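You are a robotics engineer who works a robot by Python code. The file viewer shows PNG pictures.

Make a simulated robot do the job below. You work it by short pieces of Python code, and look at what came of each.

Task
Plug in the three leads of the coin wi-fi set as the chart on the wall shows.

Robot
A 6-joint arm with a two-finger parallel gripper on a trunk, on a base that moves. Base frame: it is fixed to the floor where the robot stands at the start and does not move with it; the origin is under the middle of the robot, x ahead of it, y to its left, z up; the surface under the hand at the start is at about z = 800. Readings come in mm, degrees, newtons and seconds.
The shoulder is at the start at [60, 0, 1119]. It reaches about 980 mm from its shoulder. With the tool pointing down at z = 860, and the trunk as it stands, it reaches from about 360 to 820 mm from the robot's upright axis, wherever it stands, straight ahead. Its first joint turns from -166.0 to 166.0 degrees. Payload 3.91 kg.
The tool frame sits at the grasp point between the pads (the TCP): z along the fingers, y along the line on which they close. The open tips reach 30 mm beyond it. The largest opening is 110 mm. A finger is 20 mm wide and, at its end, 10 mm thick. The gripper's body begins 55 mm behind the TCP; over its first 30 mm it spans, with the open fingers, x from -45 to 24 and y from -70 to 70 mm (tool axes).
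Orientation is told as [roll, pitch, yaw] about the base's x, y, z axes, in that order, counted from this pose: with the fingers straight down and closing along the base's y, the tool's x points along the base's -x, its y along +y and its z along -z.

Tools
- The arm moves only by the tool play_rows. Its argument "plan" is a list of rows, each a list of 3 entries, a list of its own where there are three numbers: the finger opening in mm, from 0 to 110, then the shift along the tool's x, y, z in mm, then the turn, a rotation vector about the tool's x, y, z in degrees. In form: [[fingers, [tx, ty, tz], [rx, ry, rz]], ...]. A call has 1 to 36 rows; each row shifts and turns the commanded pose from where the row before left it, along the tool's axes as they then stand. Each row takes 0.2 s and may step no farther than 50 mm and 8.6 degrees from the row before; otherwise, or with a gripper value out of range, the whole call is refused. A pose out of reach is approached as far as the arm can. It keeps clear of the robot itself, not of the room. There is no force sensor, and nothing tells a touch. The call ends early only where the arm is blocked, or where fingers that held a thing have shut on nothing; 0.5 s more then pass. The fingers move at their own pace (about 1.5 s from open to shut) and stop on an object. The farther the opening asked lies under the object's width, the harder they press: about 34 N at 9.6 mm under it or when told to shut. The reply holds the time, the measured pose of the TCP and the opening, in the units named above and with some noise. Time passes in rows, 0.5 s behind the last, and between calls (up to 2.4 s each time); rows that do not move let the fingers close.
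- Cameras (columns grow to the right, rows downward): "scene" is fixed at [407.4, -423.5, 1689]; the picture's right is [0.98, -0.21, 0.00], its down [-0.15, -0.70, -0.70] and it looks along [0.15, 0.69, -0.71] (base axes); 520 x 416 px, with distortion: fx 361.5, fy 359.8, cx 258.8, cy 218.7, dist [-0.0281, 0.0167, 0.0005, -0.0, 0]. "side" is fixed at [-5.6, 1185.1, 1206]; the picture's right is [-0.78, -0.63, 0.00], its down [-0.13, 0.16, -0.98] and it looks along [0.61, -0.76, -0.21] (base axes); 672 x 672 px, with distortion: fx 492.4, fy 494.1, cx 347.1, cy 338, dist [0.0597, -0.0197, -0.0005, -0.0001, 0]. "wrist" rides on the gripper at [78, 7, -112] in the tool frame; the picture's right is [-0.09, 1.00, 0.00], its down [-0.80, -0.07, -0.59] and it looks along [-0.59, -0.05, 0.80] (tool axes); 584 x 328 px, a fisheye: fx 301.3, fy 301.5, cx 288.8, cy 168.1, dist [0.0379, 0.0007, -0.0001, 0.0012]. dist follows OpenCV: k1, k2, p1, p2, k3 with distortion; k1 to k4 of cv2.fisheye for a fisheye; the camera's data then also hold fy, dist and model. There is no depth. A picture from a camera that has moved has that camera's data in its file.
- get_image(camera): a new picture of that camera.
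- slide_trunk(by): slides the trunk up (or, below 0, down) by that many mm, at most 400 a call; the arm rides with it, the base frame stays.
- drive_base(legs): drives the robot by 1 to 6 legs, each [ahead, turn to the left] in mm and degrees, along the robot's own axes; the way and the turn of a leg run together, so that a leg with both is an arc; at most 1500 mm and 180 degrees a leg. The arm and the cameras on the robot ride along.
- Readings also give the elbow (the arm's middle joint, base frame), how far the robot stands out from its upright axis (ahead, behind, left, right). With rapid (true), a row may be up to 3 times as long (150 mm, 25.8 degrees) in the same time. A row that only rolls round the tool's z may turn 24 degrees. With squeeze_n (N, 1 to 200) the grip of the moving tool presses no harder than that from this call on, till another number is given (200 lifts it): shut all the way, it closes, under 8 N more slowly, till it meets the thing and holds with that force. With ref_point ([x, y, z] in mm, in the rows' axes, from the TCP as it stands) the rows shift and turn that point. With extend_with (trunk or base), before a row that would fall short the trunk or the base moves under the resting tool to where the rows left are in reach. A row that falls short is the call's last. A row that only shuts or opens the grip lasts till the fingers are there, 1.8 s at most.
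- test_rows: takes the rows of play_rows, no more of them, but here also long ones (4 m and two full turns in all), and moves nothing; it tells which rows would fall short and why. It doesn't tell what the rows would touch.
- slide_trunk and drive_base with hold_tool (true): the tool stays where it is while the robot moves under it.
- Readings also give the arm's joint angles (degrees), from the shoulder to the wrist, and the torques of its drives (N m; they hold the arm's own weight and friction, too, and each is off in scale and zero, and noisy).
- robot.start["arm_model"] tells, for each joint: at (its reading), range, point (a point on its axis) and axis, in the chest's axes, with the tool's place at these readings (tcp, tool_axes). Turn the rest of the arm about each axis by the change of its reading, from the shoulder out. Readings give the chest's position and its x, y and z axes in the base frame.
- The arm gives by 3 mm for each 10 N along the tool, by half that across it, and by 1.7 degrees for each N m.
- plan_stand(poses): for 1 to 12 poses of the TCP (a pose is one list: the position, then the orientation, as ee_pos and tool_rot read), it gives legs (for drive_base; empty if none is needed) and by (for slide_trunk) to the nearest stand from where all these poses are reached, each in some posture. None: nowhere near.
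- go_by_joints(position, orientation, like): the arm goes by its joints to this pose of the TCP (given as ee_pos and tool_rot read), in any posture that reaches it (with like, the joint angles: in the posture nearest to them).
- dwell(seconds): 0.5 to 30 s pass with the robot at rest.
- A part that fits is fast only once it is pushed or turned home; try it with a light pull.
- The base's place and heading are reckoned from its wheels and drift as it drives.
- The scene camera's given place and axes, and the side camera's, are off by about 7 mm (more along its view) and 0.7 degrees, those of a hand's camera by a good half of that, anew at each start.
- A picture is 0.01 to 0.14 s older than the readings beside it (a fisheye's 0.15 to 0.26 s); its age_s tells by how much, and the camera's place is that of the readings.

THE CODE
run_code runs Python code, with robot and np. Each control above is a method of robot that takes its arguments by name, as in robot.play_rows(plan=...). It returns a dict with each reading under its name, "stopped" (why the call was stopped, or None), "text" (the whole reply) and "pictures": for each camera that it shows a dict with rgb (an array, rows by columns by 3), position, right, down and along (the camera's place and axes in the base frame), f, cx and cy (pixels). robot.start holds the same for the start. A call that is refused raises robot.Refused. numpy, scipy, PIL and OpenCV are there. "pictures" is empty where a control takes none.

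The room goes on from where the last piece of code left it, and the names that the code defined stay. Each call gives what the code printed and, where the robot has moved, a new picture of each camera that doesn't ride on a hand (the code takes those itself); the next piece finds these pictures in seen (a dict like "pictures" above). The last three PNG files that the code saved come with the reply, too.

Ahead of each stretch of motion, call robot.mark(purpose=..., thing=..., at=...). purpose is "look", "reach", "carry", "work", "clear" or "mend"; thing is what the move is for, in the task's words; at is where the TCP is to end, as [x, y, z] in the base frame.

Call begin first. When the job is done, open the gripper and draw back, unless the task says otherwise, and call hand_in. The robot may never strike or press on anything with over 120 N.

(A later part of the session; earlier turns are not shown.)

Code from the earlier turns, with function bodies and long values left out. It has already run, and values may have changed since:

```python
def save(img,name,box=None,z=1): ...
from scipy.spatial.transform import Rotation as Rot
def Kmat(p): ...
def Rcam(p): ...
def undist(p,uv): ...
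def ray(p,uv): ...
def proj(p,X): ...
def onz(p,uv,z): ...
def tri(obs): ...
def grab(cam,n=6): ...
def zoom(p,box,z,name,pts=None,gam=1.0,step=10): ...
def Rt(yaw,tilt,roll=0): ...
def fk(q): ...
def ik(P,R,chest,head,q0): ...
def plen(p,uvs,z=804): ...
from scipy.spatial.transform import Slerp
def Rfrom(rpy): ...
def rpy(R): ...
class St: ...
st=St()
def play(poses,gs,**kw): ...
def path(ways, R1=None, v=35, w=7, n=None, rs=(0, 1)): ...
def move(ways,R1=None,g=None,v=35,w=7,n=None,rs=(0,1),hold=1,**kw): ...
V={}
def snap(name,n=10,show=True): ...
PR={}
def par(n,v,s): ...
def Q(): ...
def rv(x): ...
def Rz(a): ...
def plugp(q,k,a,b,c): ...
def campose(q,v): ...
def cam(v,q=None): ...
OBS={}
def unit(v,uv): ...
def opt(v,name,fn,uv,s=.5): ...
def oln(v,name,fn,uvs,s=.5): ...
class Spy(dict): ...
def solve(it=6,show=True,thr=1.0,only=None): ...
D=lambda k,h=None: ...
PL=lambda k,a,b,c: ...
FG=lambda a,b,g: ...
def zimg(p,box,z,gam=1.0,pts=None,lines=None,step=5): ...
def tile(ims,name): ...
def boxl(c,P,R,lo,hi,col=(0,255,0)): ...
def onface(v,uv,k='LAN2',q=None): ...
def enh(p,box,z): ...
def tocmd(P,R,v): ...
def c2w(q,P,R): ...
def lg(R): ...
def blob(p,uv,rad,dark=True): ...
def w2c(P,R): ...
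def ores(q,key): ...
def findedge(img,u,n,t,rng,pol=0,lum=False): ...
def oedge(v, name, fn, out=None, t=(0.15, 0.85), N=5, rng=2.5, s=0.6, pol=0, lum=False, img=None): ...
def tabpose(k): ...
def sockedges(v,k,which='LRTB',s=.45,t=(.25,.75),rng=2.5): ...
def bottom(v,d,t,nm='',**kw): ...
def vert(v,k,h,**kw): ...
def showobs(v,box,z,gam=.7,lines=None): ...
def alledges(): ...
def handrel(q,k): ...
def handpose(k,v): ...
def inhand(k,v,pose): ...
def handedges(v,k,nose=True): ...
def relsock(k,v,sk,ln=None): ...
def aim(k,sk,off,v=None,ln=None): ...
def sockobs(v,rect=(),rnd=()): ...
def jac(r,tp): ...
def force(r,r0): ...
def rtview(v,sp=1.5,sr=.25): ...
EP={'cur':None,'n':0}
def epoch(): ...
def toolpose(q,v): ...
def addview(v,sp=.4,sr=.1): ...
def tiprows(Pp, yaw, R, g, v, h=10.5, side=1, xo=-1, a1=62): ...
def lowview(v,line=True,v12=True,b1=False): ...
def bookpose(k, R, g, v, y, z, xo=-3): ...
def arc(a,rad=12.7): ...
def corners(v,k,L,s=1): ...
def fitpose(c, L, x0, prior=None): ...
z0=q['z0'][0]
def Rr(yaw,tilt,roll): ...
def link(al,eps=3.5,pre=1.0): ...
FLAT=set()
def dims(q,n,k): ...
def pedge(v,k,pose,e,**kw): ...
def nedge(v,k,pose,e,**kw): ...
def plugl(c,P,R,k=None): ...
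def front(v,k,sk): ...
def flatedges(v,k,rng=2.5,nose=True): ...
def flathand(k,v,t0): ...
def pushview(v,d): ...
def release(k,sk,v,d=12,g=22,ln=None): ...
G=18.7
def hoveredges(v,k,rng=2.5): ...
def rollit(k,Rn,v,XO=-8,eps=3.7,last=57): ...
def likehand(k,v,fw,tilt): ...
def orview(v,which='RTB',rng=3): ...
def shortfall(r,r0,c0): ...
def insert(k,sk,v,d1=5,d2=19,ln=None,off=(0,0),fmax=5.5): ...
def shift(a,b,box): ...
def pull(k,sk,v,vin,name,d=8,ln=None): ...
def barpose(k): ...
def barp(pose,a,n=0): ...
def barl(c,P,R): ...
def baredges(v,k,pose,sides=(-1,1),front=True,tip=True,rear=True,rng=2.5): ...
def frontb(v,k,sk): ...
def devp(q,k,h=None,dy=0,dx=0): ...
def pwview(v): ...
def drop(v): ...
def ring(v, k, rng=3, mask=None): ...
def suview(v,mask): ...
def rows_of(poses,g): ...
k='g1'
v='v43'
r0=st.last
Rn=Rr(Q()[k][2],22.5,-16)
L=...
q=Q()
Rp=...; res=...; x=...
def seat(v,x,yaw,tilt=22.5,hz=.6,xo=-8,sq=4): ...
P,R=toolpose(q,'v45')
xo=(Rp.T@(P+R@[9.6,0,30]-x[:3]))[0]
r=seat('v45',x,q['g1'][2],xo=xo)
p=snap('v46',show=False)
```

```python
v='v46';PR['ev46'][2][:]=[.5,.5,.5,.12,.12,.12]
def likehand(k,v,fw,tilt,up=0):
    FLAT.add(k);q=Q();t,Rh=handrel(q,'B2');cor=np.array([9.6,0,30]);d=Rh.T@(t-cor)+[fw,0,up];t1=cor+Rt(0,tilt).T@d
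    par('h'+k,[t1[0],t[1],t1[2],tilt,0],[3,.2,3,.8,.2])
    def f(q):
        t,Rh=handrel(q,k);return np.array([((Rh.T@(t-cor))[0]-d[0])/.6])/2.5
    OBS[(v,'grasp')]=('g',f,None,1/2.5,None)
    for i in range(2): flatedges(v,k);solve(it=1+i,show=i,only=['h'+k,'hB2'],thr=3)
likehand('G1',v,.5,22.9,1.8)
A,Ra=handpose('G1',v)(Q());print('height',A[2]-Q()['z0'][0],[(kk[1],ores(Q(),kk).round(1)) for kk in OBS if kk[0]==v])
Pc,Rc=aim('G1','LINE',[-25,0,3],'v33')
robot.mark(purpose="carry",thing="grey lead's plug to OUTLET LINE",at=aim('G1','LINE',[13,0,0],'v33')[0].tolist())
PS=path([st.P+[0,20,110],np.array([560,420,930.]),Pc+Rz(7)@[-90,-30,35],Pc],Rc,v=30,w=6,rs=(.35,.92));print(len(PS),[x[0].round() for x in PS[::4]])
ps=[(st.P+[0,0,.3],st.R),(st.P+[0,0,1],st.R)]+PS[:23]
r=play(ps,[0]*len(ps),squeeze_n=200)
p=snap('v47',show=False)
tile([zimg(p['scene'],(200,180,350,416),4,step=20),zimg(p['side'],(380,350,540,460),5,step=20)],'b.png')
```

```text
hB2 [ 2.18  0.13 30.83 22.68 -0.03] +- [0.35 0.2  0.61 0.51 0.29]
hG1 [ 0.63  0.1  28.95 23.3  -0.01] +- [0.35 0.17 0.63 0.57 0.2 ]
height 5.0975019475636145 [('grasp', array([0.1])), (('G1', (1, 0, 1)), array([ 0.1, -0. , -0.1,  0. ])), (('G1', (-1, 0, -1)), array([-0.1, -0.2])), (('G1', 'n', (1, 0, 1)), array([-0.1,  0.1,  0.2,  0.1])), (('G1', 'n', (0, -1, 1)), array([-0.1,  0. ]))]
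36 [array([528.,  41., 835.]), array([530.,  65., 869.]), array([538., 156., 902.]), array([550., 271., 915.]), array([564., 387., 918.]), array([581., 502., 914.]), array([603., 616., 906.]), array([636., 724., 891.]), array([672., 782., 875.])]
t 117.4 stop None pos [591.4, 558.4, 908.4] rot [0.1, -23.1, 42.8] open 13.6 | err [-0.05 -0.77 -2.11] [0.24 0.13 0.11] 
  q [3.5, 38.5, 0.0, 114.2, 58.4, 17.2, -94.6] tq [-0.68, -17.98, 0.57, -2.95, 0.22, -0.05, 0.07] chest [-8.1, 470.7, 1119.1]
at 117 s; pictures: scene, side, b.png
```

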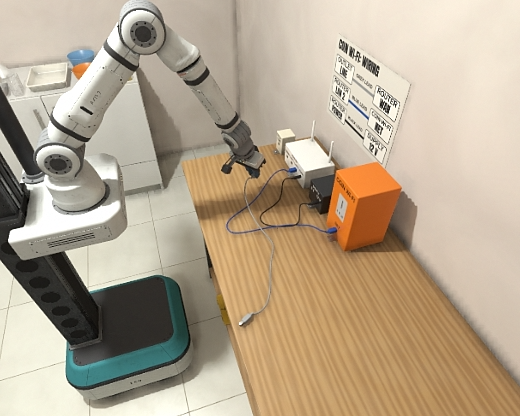

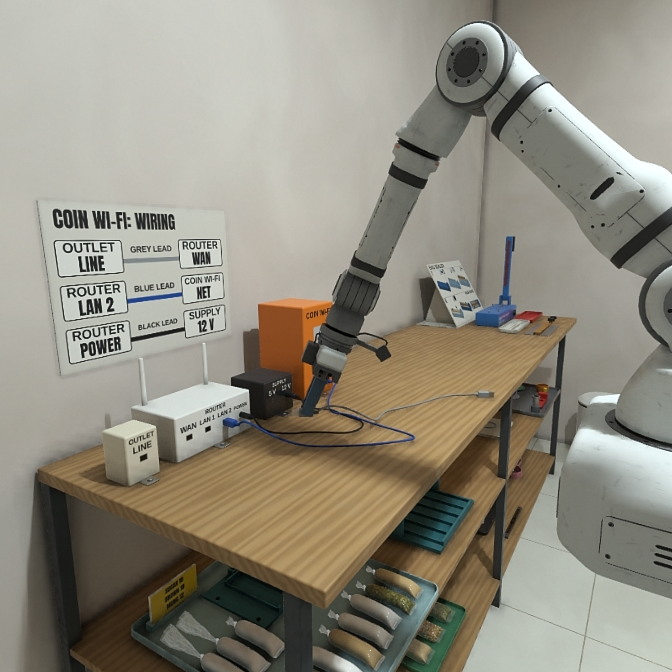

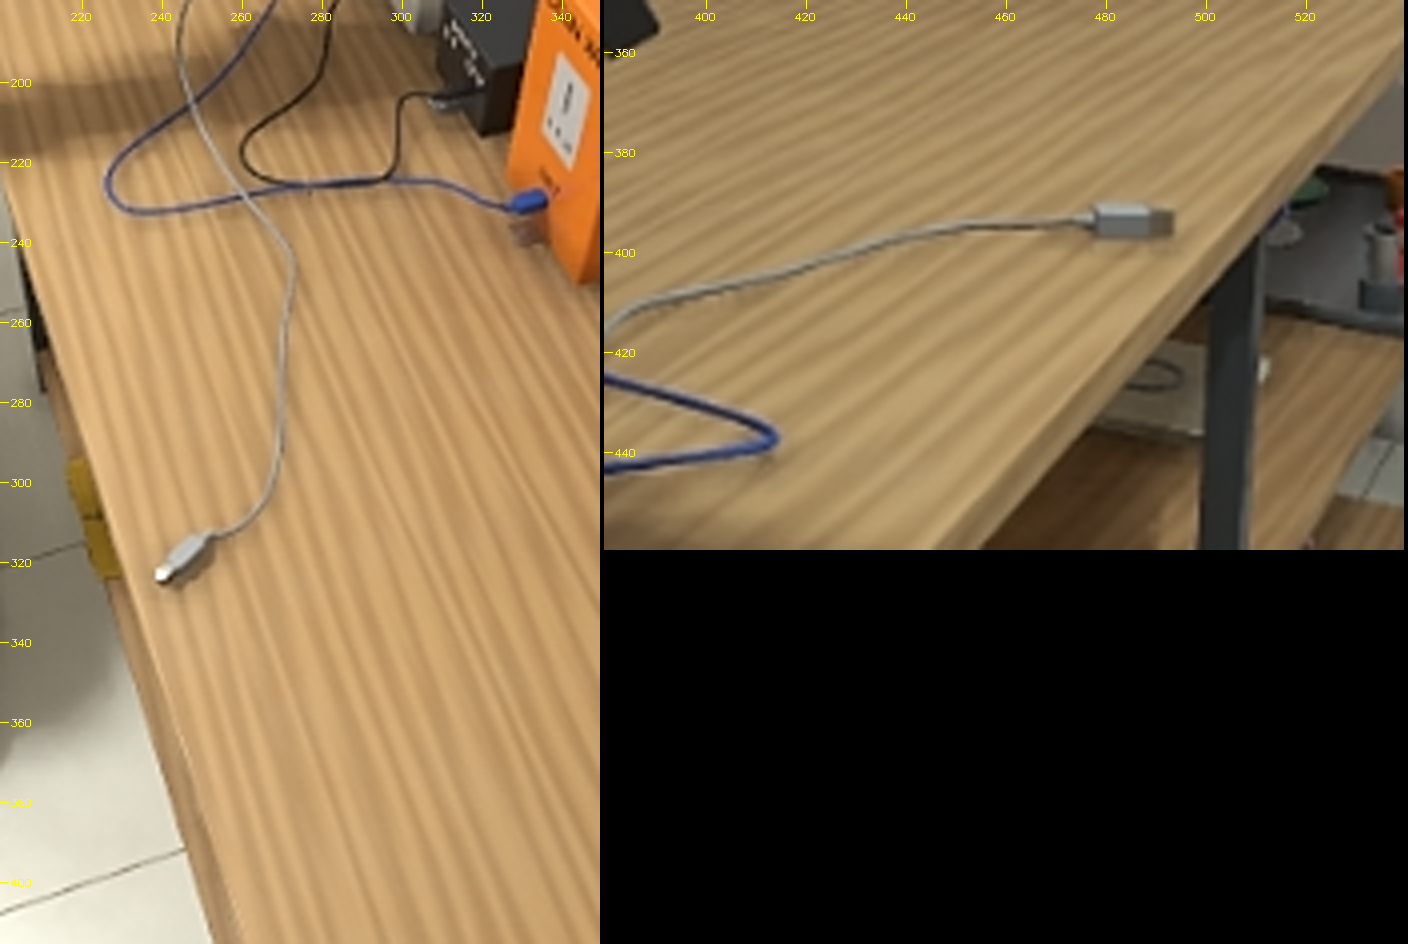

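```python
OBS[('v46','ontable')]=('g',lambda q:np.array([(handpose('G1','v46')(q)[0][2]-q['z0'][0]-6.1)/.3])/2.5,None,1/2.5,None)
ps=[((st.P+PS[23][0])/2,Slerp([0,1],Rot.from_matrix([st.R,PS[23][1]]))(.5).as_matrix())]+PS[23:]+[PS[-1]]*2
r=play(ps,[0]*len(ps))
epoch();v='v48';p=snap(v);addview(v)
front(v,'G1','LINE')
```

```text
t 120.7 stop None pos [684.3, 789.4, 868.2] rot [-0.1, -23.3, 7.2] open 13.6 | err [ 0.09 -0.83 -2.09] [-0.11  0.1   0.19] 
  q [-22.1, 56.7, 0.0, 81.3, -23.1, 21.8, 41.6] tq [-0.58, -23.63, 0.71, -4.38, -0.13, -0.4, 0.02] chest [-8.0, 470.5, 1119.1]
at 121 s; pictures: scene, side, a.png, b.png
```

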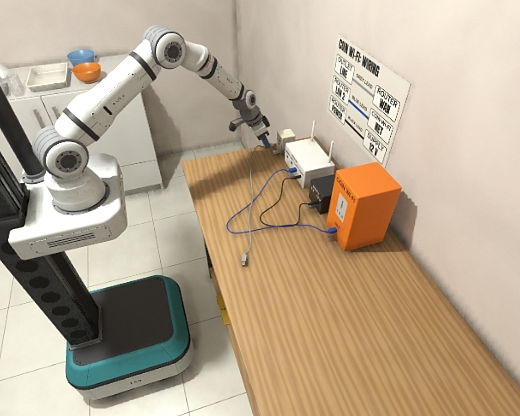

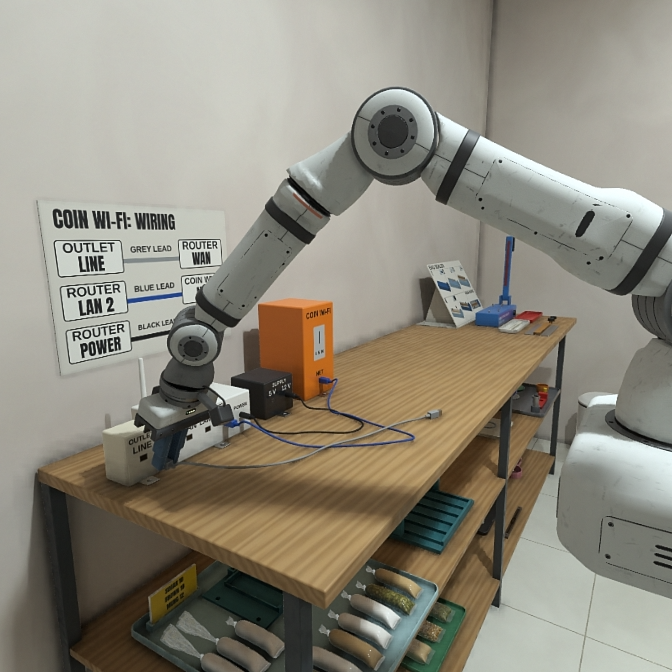

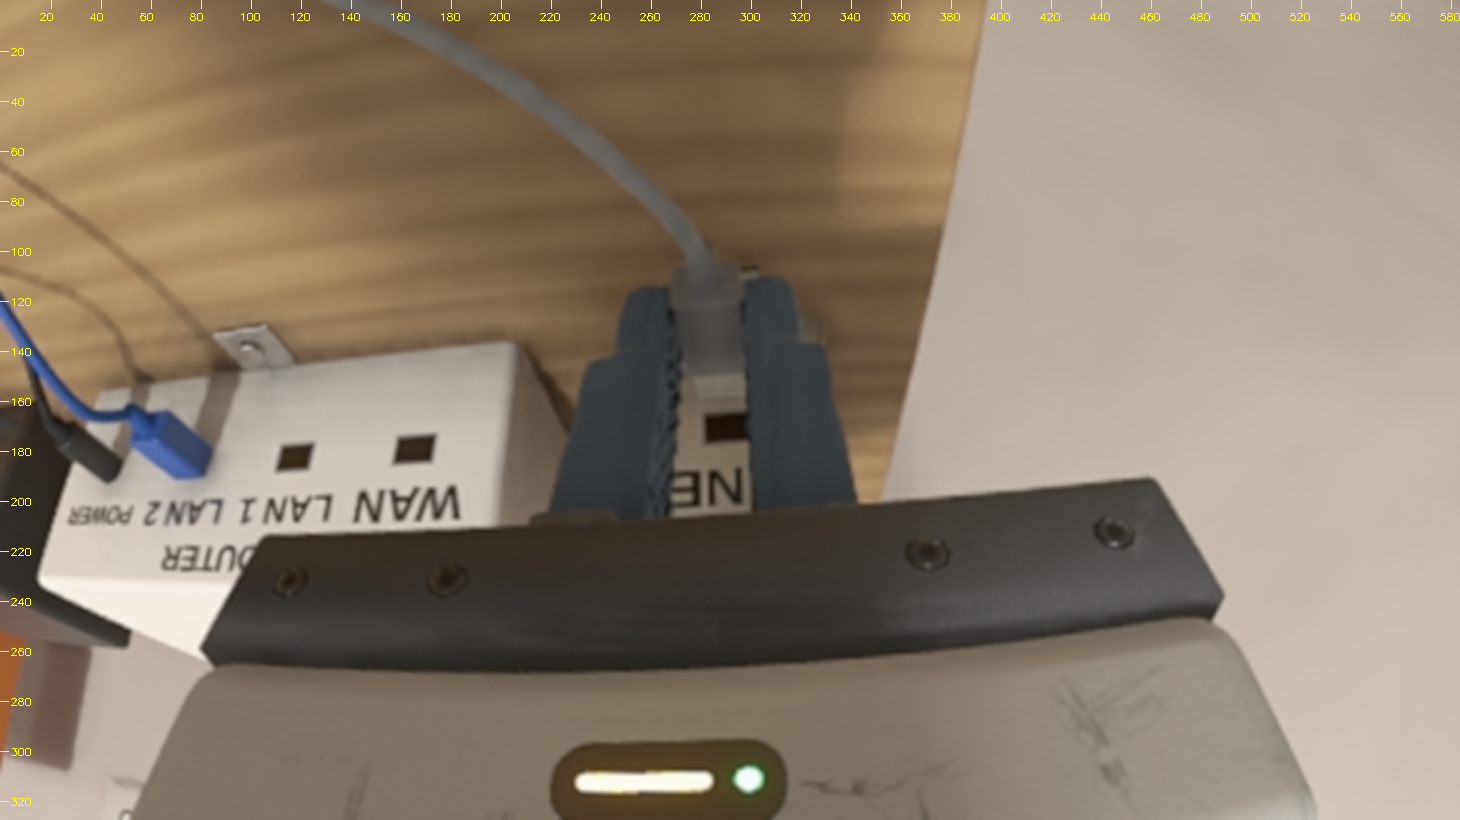

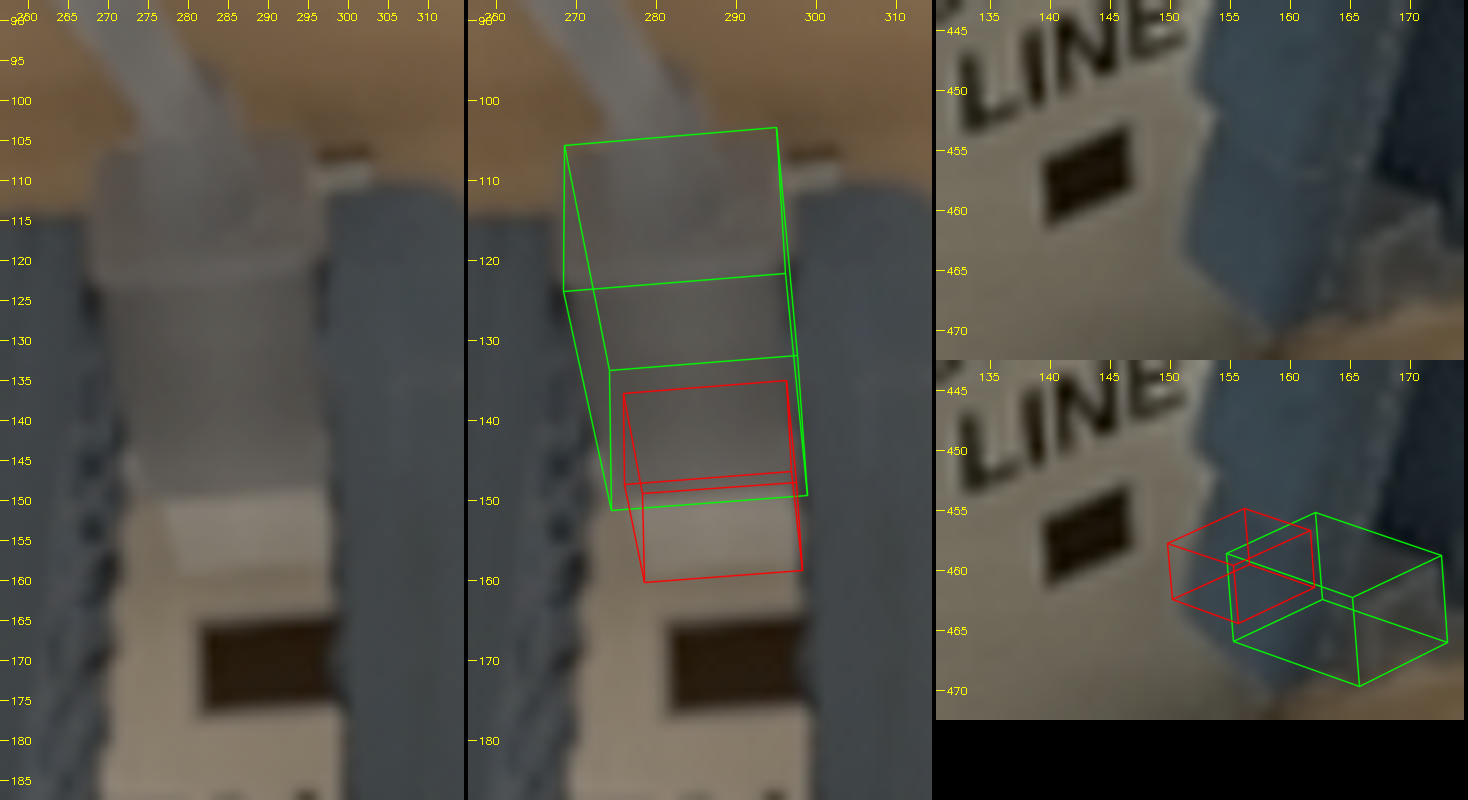

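```python
def lineview(v,which,k=None,nose=True):
    for i in range(2):
        c=cam(v);q=Q()
        for s_ in('WAN','LAN1'):
            X=devp(q,s_);opt(v,s_,D(s_),blob(c,proj(c,X)[0],10*301/np.linalg.norm(X-c['position'])),.3)
        if i: sockobs(v,('LAN1','WAN'))
        if which: sockedges(v,'LINE',which,t=(.2,.65),s=.3)
        bottom(v,'rt',(.62,.95),'b',rng=3);vert(v,'rtR',(35,70),lum=True)
        if k and i: flatedges(v,k,nose=nose)
        solve(it=2,show=i,only=['dou','yLINE','h%s'%k],thr=3)
lineview(v,'RTB','G1',False);print(relsock('G1',v,'LINE'))
Pc,Rc=aim('G1','LINE',[-5,0,0],v)
r=move([Pc+Rz(7)@[-10,0,0],Pc],Rc,v=8,hold=1)
v='v49';p=snap(v,show=False);addview(v,.5,.12);lineview(v,'T','G1');print(relsock('G1',v,'LINE'),ores(Q(),(v,('LINE','T'))))
front(v,'G1','LINE')
```

```text
yLINE [182.39] +- [0.45]
dou [-0.36] +- [0.14]
hG1 [ 0.75  0.1  28.75 23.44  0.  ] +- [0.31 0.17 0.56 0.53 0.2 ]
(array([-26.46,   0.13,   3.52]), array([-0.02,  0.06,  0.25]))
t 122.0 stop None pos [705.8, 791.6, 865.6] rot [-0.2, -23.3, 7.2] open 13.6 | err [ 0.31 -1.21 -1.13] [-0.23  0.15  0.39] 
  q [-21.4, 59.3, 0.0, 76.1, -20.3, 24.1, 37.9] tq [-0.47, -23.92, 0.51, -4.43, -0.14, -0.31, 0.04] chest [-8.1, 470.5, 1119.1]
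yLINE [182.45] +- [0.45]
dou [-0.36] +- [0.14]
hG1 [ 0.75  0.14 28.81 23.38  0.02] +- [0.31 0.16 0.55 0.49 0.19]
(array([-5.8 , -0.74, -0.81]), array([-0.05, -0.04,  0.18])) [-0.03 -0.05 -0.26]
at 122 s; pictures: scene, side, b.png
```

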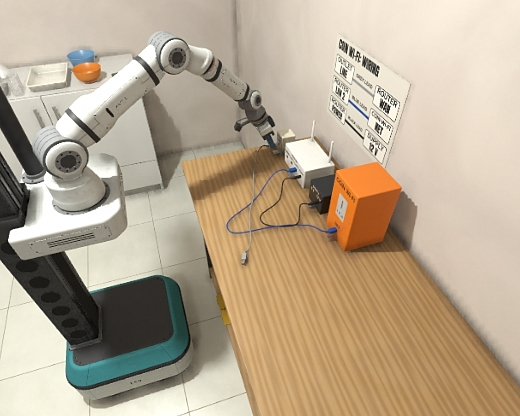

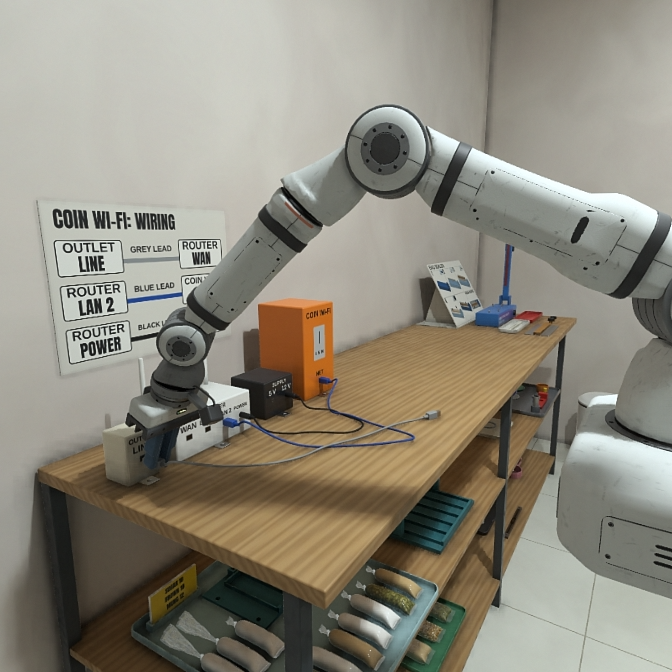

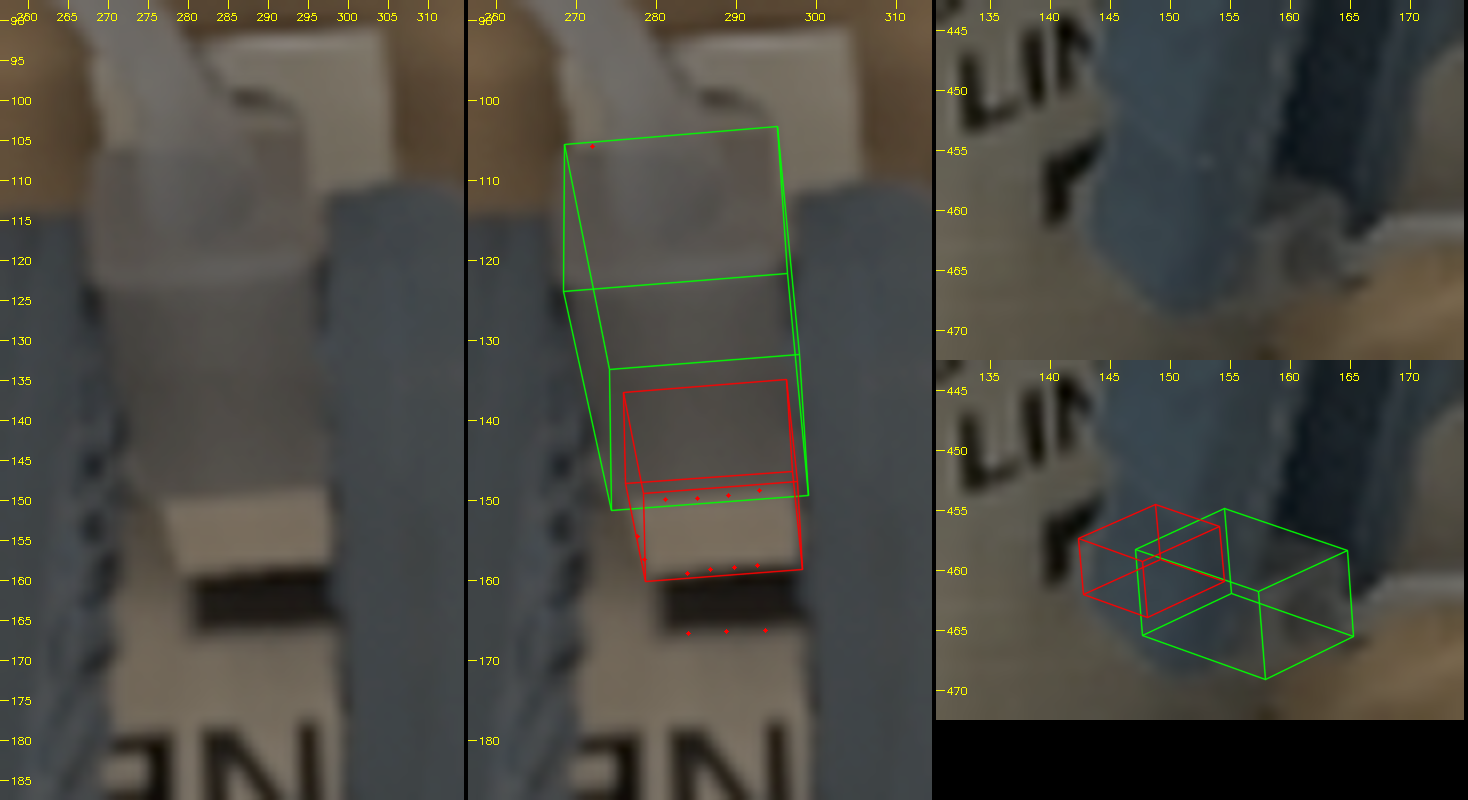

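```python
ok=insert('G1','LINE','v49',off=(.15,0),fmax=6)
v='v50';p=snap(v);addview(v,6,.6);PR['e'+v][0][:3]=Rz(7)@[-6 if ok else -4,0,0]
lineview(v,'');print(relsock('G1',v,'LINE'));front(v,'G1','LINE')
```

```text
t 123.2 stop None pos [713.8, 794.4, 867.0] rot [-0.2, -22.9, 6.5] open 13.6 | err [-2.32 -0.67 -0.56] [-0.33  0.5  -0.12] 
  q [-21.3, 60.4, 0.0, 73.3, -19.2, 26.1, 37.2] tq [-0.33, -24.86, 0.53, -5.73, -0.23, -1.23, 0.01] chest [-8.6, 470.2, 1119.1]
F [ 3.89  1.16 -0.47] short 2.5451516350450336
t 124.4 stop None pos [724.1, 795.3, 866.4] rot [-0.3, -22.1, 6.6] open 13.6 | err [-5.92 -1.44 -1.16] [-0.51  1.28 -0.06] 
  q [-20.9, 62.0, 0.0, 69.7, -16.8, 28.7, 34.4] tq [2.86, -27.36, 0.71, -9.49, -1.16, -3.33, 0.02] chest [-10.1, 469.7, 1119.1]
F [15.68  0.47 -1.43]
yLINE [182.48] +- [0.45]
dou [-0.36] +- [0.14]
(array([10.7 ,  0.75,  1.64]), array([-0.03,  0.34, -0.23]))
at 124 s; pictures: scene, side, a.png, b.png
```

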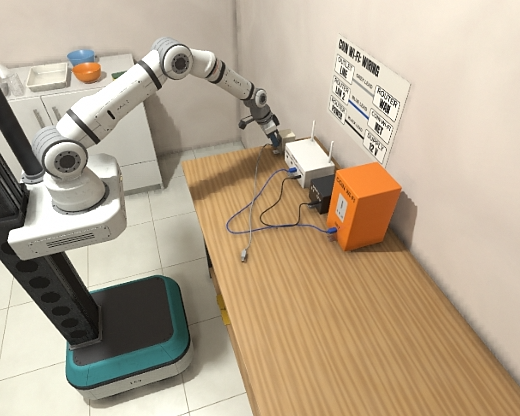

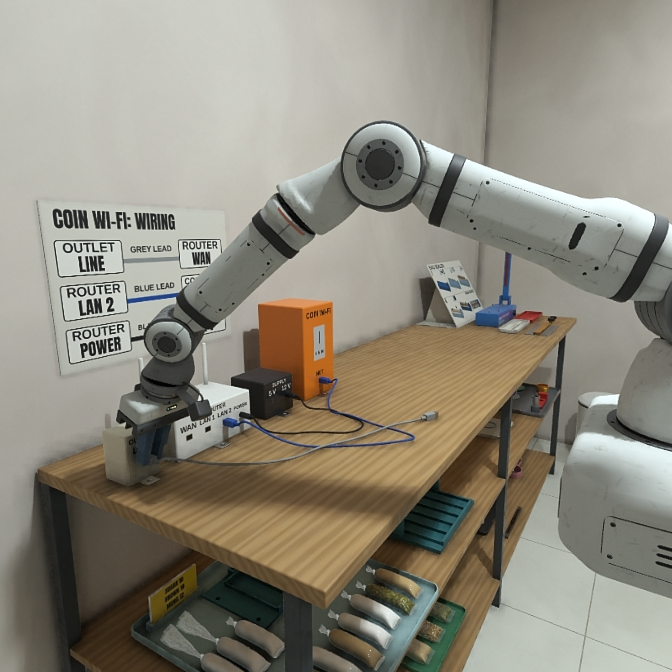

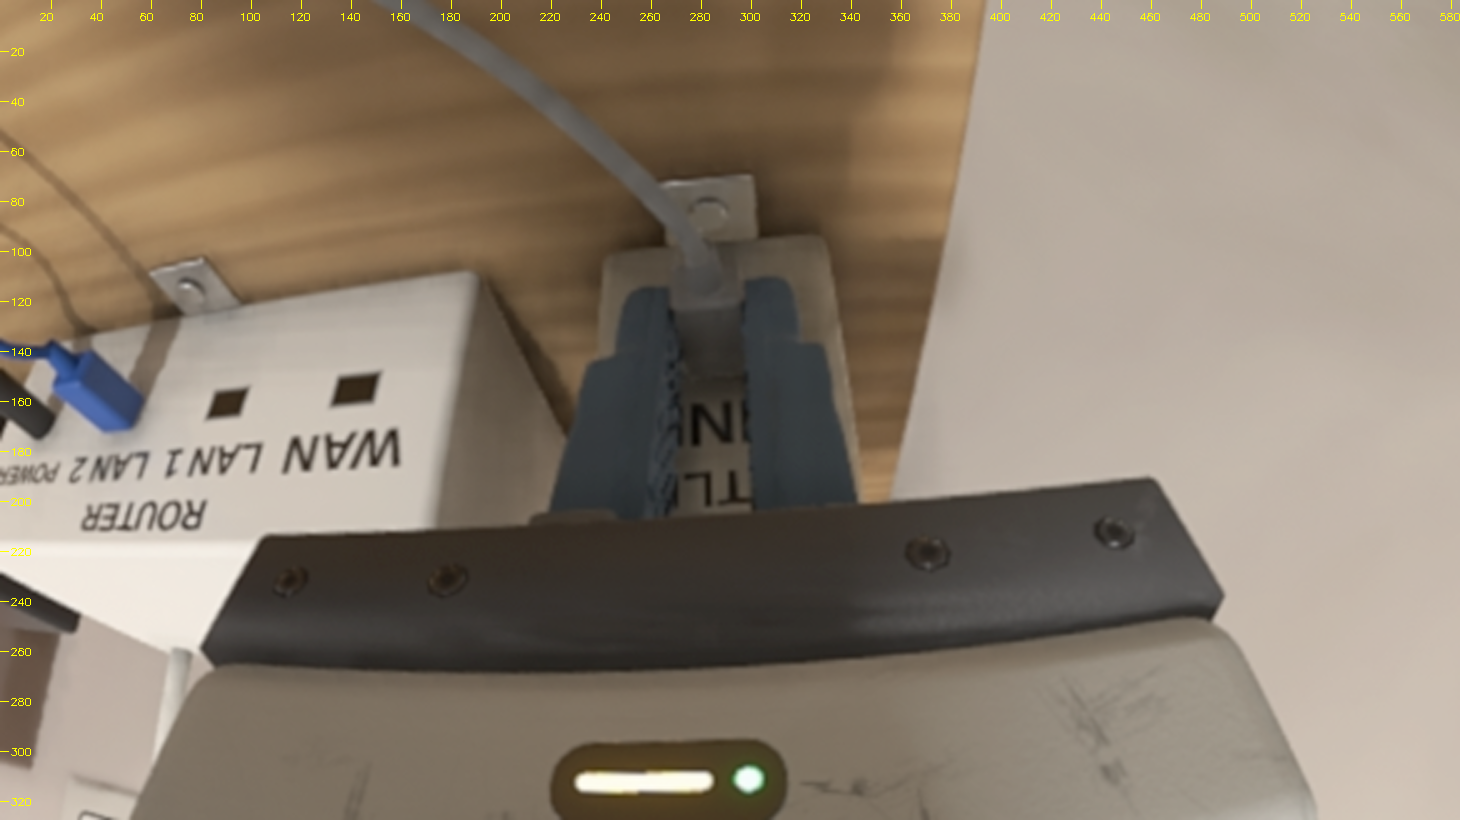

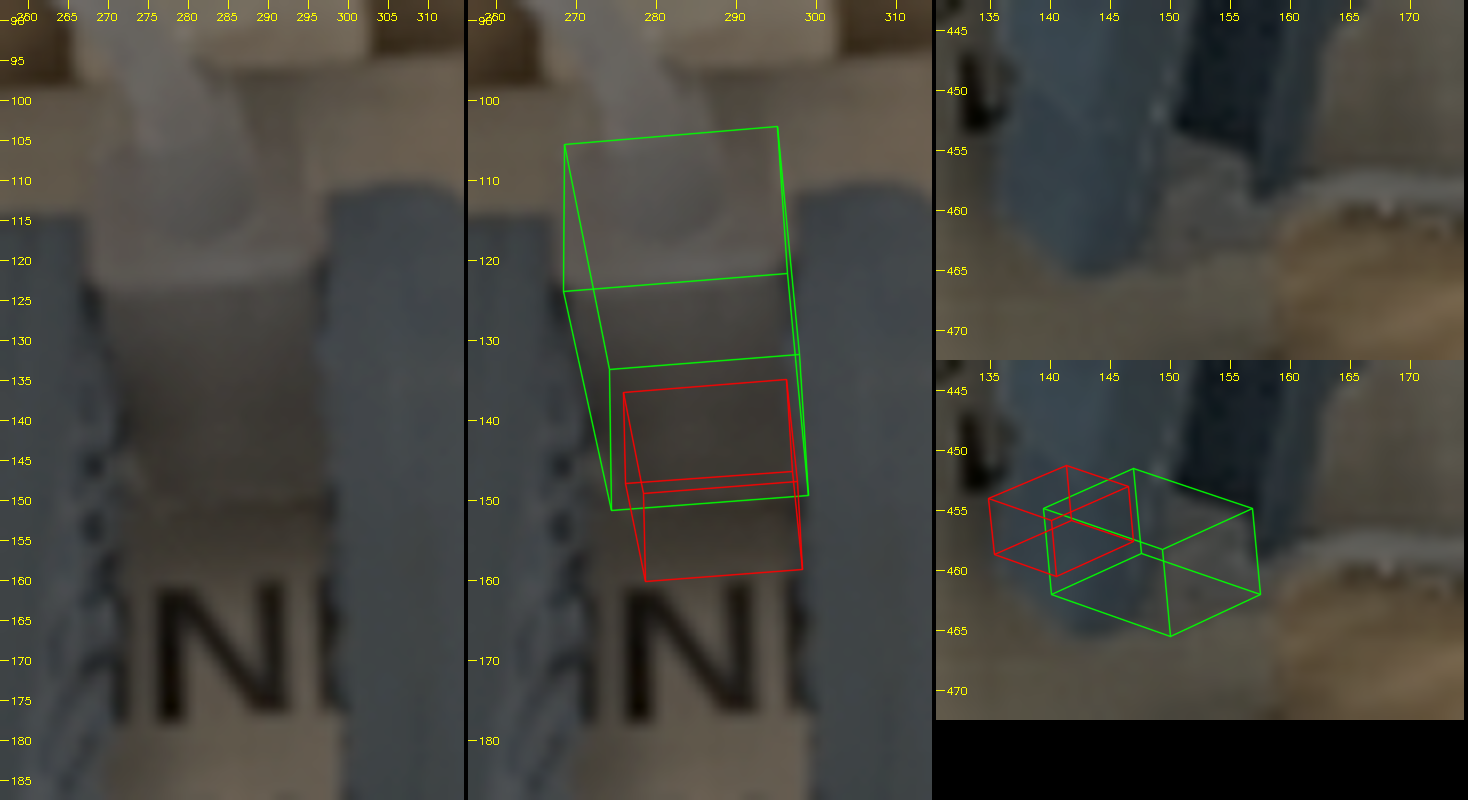

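```python
drop('v50')
pull('G1','LINE','v49','v50','v51')
p=V['v51'];cs=cam('scene');cs['rgb']=grab('scene',12)['rgb'];cd=cam('side');cd['rgb']=grab('side',12)['rgb']
tile([zimg(cs,(226,228,266,272),15),zimg(cd,(400,402,448,430),17)],'c.png')
```

```text
t 125.7 stop None pos [721.7, 794.7, 866.5] rot [-0.1, -23.9, 6.6] open 13.6 | err [ 2.53 -0.58 -1.03] [-0.12 -0.48  0.02] 
  q [-21.1, 61.0, 0.0, 72.3, -19.8, 25.6, 37.5] tq [-2.45, -23.29, 0.51, -2.57, 0.39, 0.54, 0.02] chest [-7.7, 470.2, 1118.5]
F [-6.26  0.79  1.22]
label shift px (array([0.19, 0.72], dtype=float32), 0.989) plug shift (array([ 0.13, -0.1 ], dtype=float32), 0.962)
at 126 s; pictures: scene, side, b.png, c.png
```

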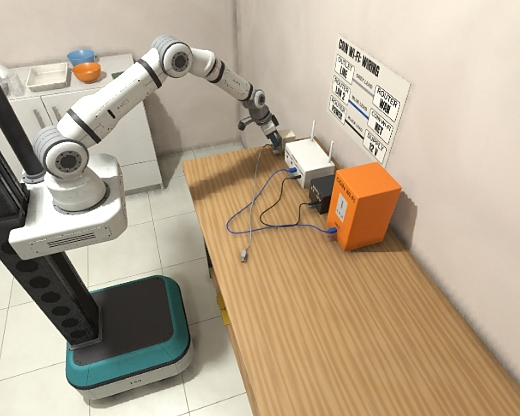

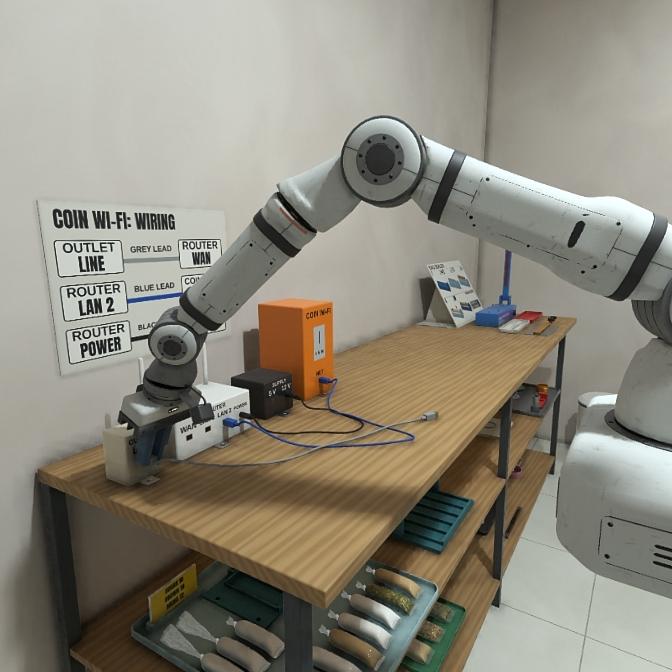

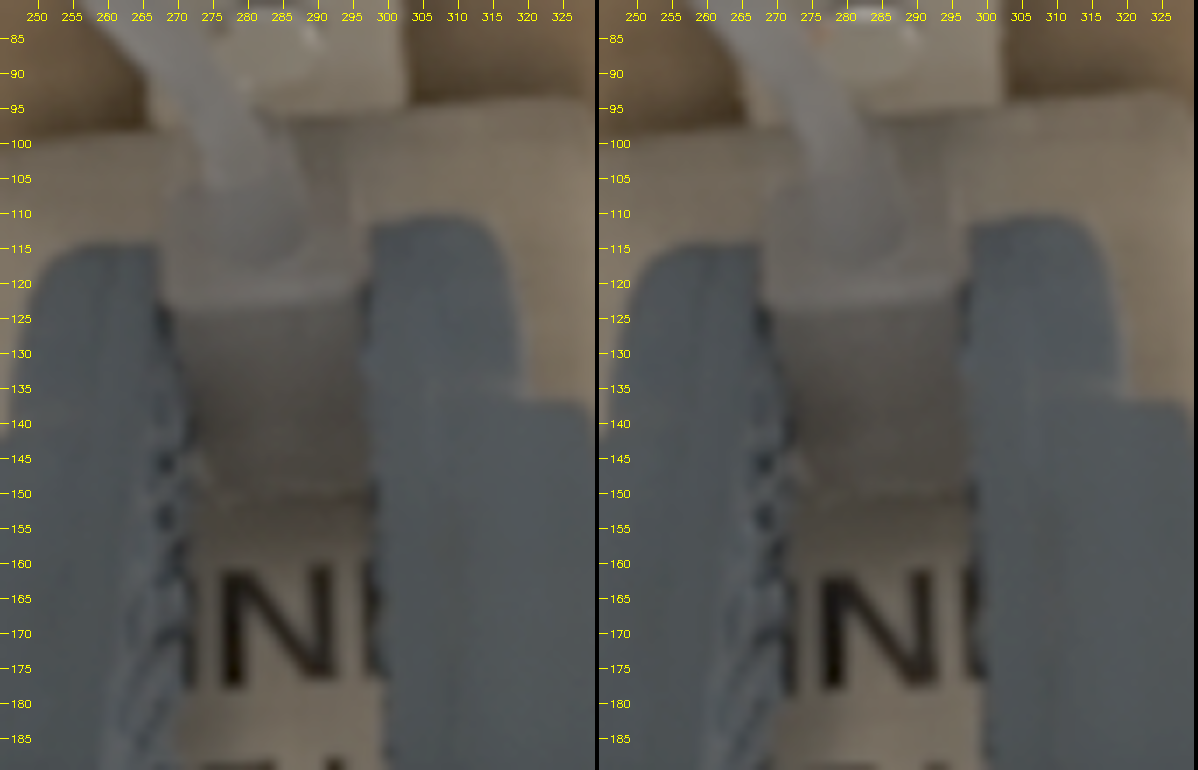

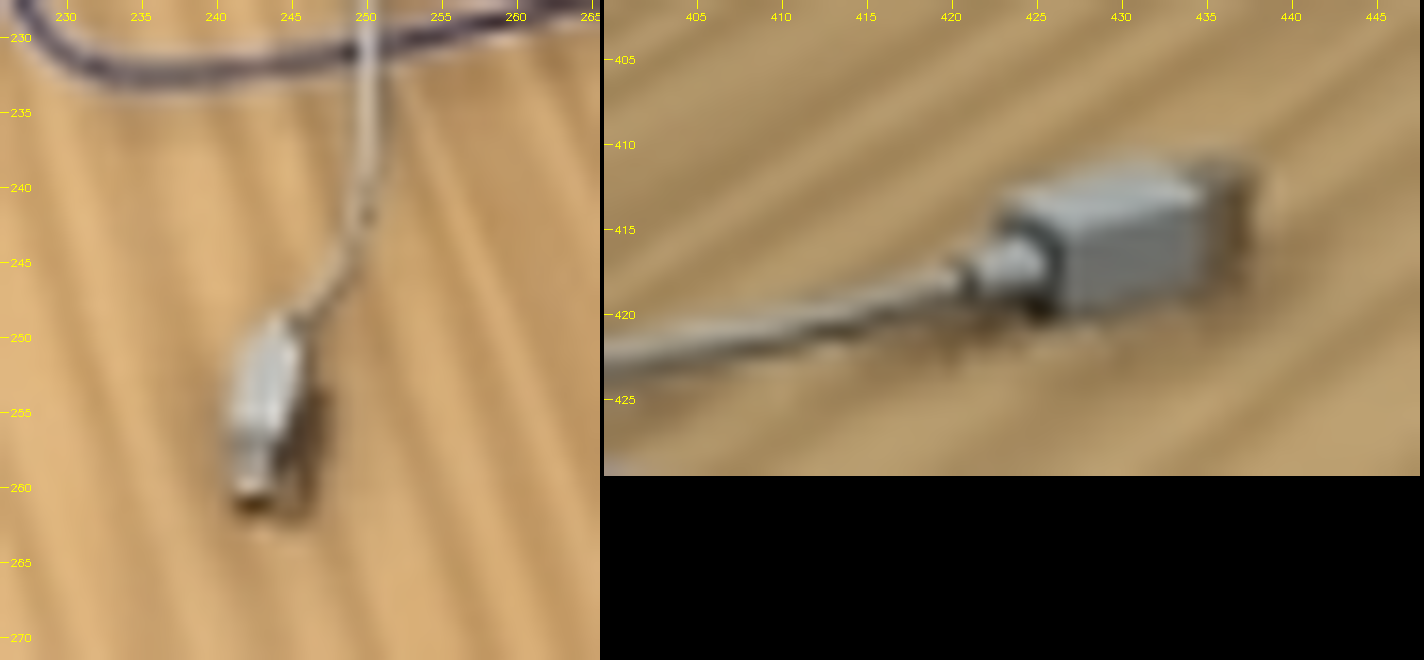

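```python
par('g2b',[500,240,-118],[20,20,15]);k='g2b'
opt('scene',k,PL(k,0,0,1),(243.4,253.0),.5);opt('scene',k+'n',lambda q:plugp(q,'g2b',1.95,0,.93),(242.1,260),.5);opt('scene',k+'r',lambda q:plugp(q,'g2b',-1,0,1),(244.1,249.4),.5)
opt('side',k+'a',PL(k,-1,-1,.5),(426,417.4),.5);opt('side',k+'b',PL(k,1,-1,.5),(434.9,415.7),.5);opt('side',k+'c',PL(k,-1.8,0,.5),(420.5,418),.5);opt('side',k+'d',PL(k,2,-.6,.5),(437.6,414.3),.5)
solve(it=3,only=[k],thr=3.5)
q=Q();Rn=Rr(q[k][2],22.5,-16);Pa,Ra=bookpose(k,Rn,G,'v43',-3.5,30,-8)
release('G1','LINE','v49')
robot.mark(purpose="reach",thing="grey lead's second plug",at=Pa.tolist())
ps=path([st.P+Rz(7)@[-45,0,115],Pa+[60,170,120],Pa],Ra,v=36,w=7.8,rs=(.12,.94));ps+=[ps[-1]]*2;print(len(ps))
t=robot.test_rows(plan=rows_of(ps,G))['text'];print(t)
if t.startswith('every'):
    r=play(ps,[22]*5+[G]*(len(ps)-5))
    epoch();v='v52';p=snap(v);addview(v)
    q=Q();c=cam(v);tile([zimg(c,(225,45,335,150),6,.8),zimg(c,(225,45,335,150),6,.8,lines=plugl(c,*tabpose(k)(q)))],'b.png')
    tile([zimg(p['side'],(95,400,265,495),7,.8)],'c.png')
```

```text
g2b [ 505.38  275.62 -109.05] +- [1.06 1.54 2.01]
t 126.3 stop None pos [723.0, 794.8, 866.1] rot [0.1, -23.3, 6.5] open 21.7 | err [-0.16 -0.97 -1.42] [-0.    0.13  0.01] 
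  q [-20.9, 61.4, 0.0, 71.3, -18.3, 26.5, 35.9] tq [0.03, -24.03, 0.58, -4.56, -0.01, -0.26, -0.03] chest [-7.1, 469.9, 1118.9]
26
every row is in reach
t 131.6 stop None pos [524.2, 277.7, 859.1] rot [-17.3, -21.4, -102.5] open 18.8 | err [ 0.91 -2.1   0.17] [0.19 0.03 0.11] 
  q [21.2, 51.9, 0.0, 96.3, -26.8, 52.7, 111.6] tq [0.03, -20.07, 0.86, -2.92, -0.35, 0.32, 0.04] chest [-7.1, 469.9, 1118.9]
at 132 s; pictures: scene, side, a.png, b.png, c.png
```

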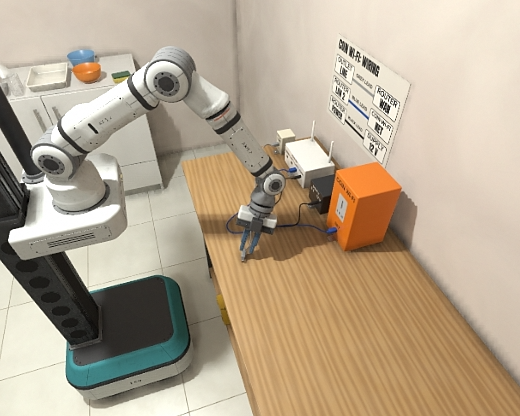

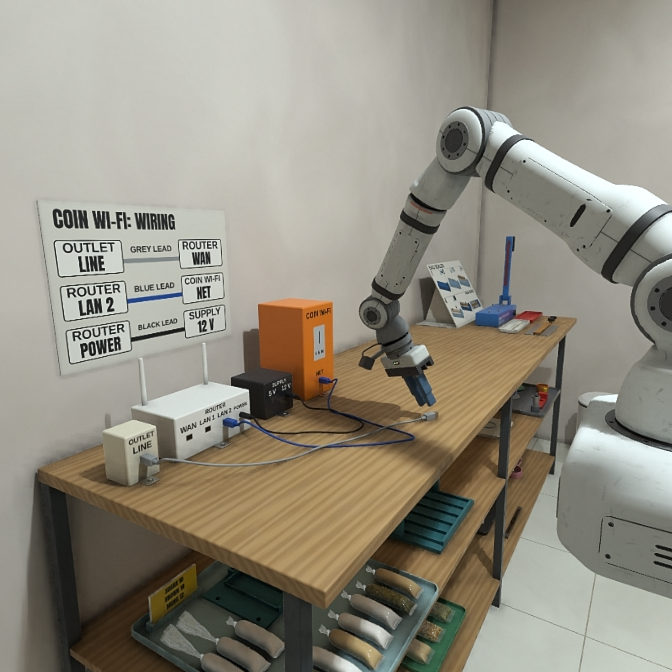

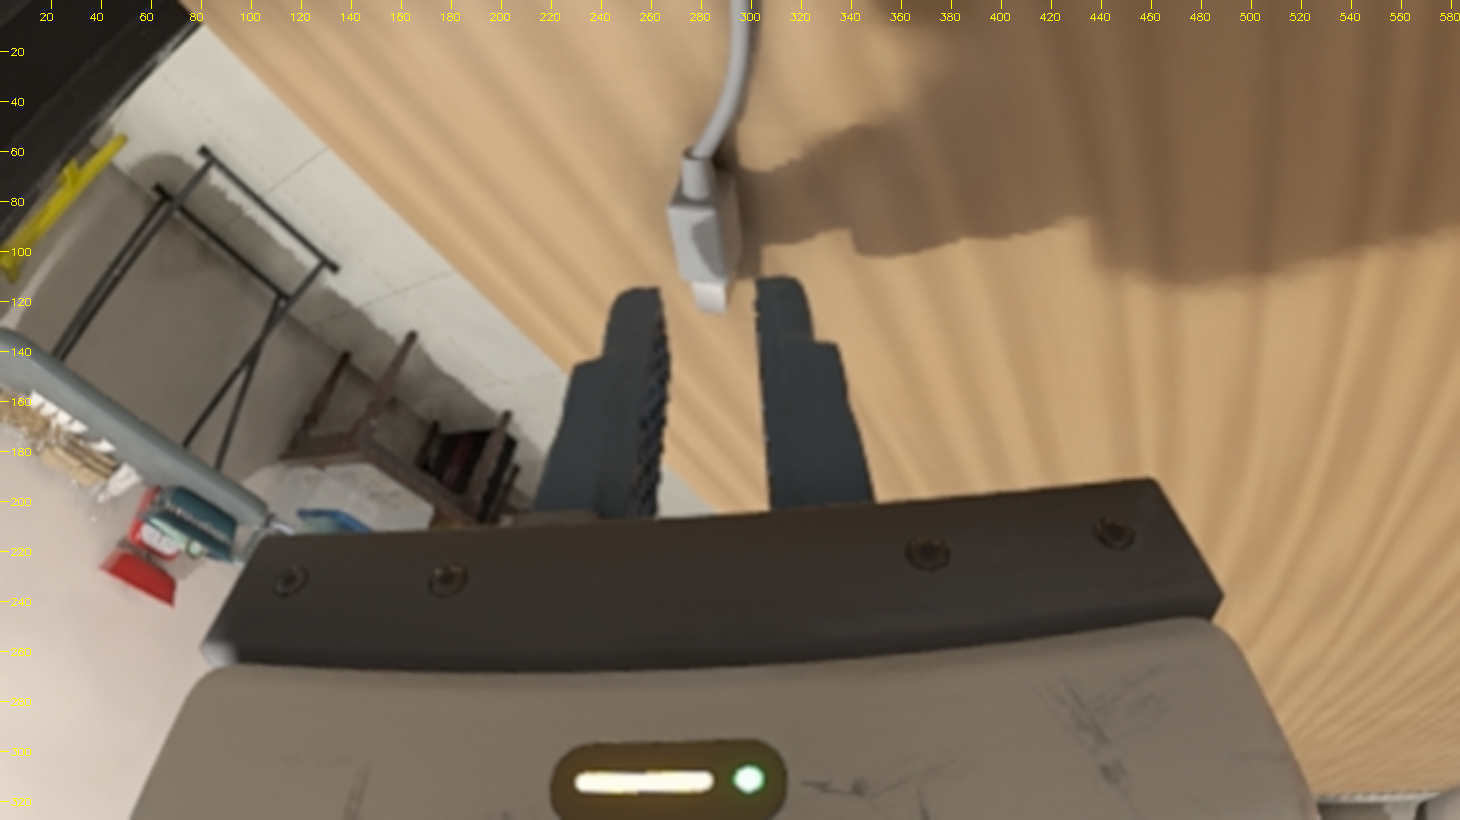

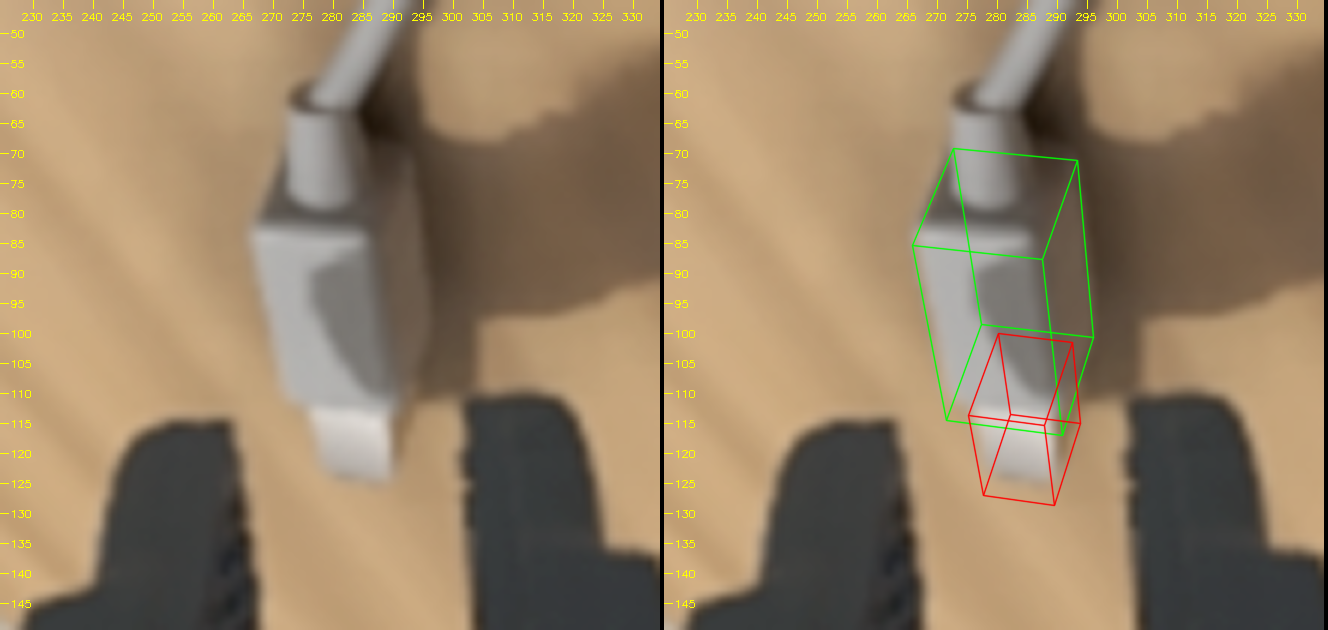

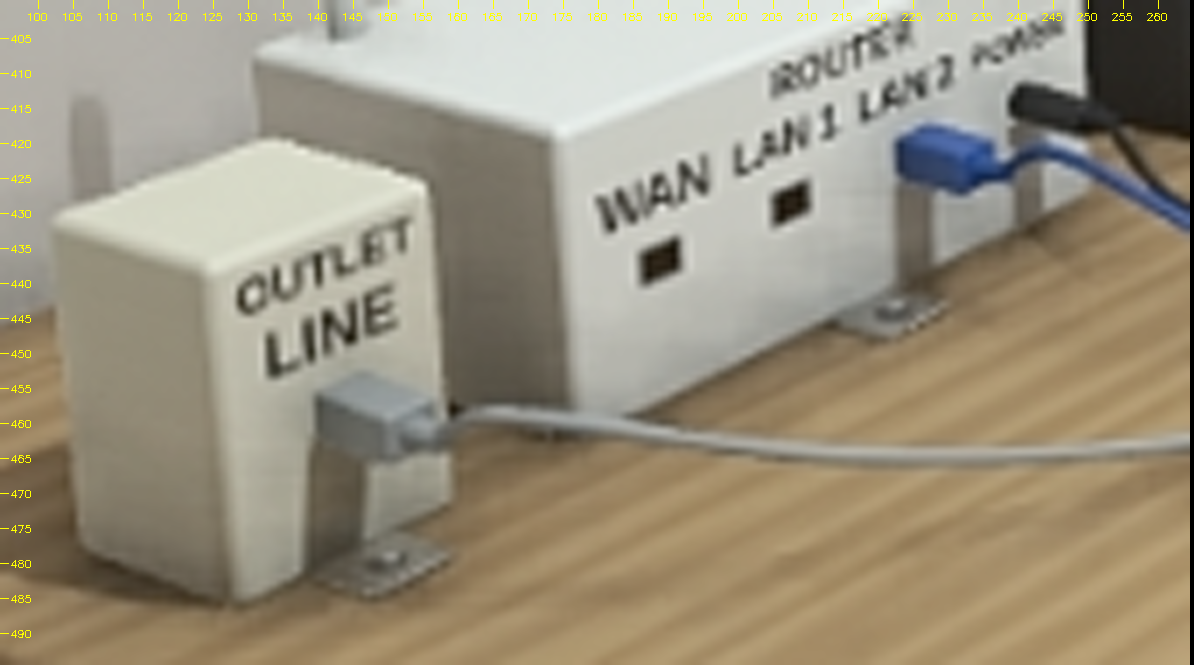

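```python
corners(v,k,[(-1,1,0,293,68.8),(-1,-1,1,266.2,82.6),(-1,1,1,286.4,84),(1,1,1,291,113),(1,-1,1,272.3,111.6)],.8)
solve(it=3,show=False)
for i in range(2):
    hoveredges(v,k,rng=2);solve(it=1+i,show=i,only=[EP['cur'],'e'+v,k],thr=3.5)
print([(kk[1],ores(Q(),kk).round(1)) for kk in OBS if kk[0]==v])
q=Q();c=cam(v);tile([showobs(v,(235,45,325,140),8,.8,lines=plugl(c,*tabpose(k)(q)))],'c.png')
```

```text
g2b [ 505.41  276.39 -107.97] +- [0.89 1.12 0.52]
ep11 [-0.42 -0.7   0.59 -0.01  0.01 -0.  ] +- [0.96 1.13 0.57 0.06 0.06 0.15]
ev52 [-0.03 -0.05  0.19 -0.02  0.02 -0.  ] +- [0.39 0.39 0.38 0.1  0.1  0.1 ]
[(('g2b', -1, 1, 0), array([-0.3, -0.3])), (('g2b', -1, -1, 1), array([-0. , -0.2])), (('g2b', -1, 1, 1), array([0.5, 0.2])), (('g2b', 1, 1, 1), array([0.1, 0.4])), (('g2b', 1, -1, 1), array([ 0. , -0.4])), (('g2b', (0, 1, -1)), array([0.3, 0.1, 0.3])), (('g2b', (1, 0, 1)), array([-0.5, -0.5, -0.3, -0.2])), (('g2b', (0, -1, 1)), array([-0.1, -0.2, -0.1])), (('g2b', (-1, 0, -1)), array([ 0. , -0.3])), (('g2b', 'n', (0, 1, 1)), array([ 0.1, -0.2, -0.5])), (('g2b', 'n', (0, -1, 1)), array([0.2, 0.3])), (('g2b', 'n', (1, 0, 1)), array([1.1, 1. , 0.7]))]
at 132 s; pictures: c.png
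```

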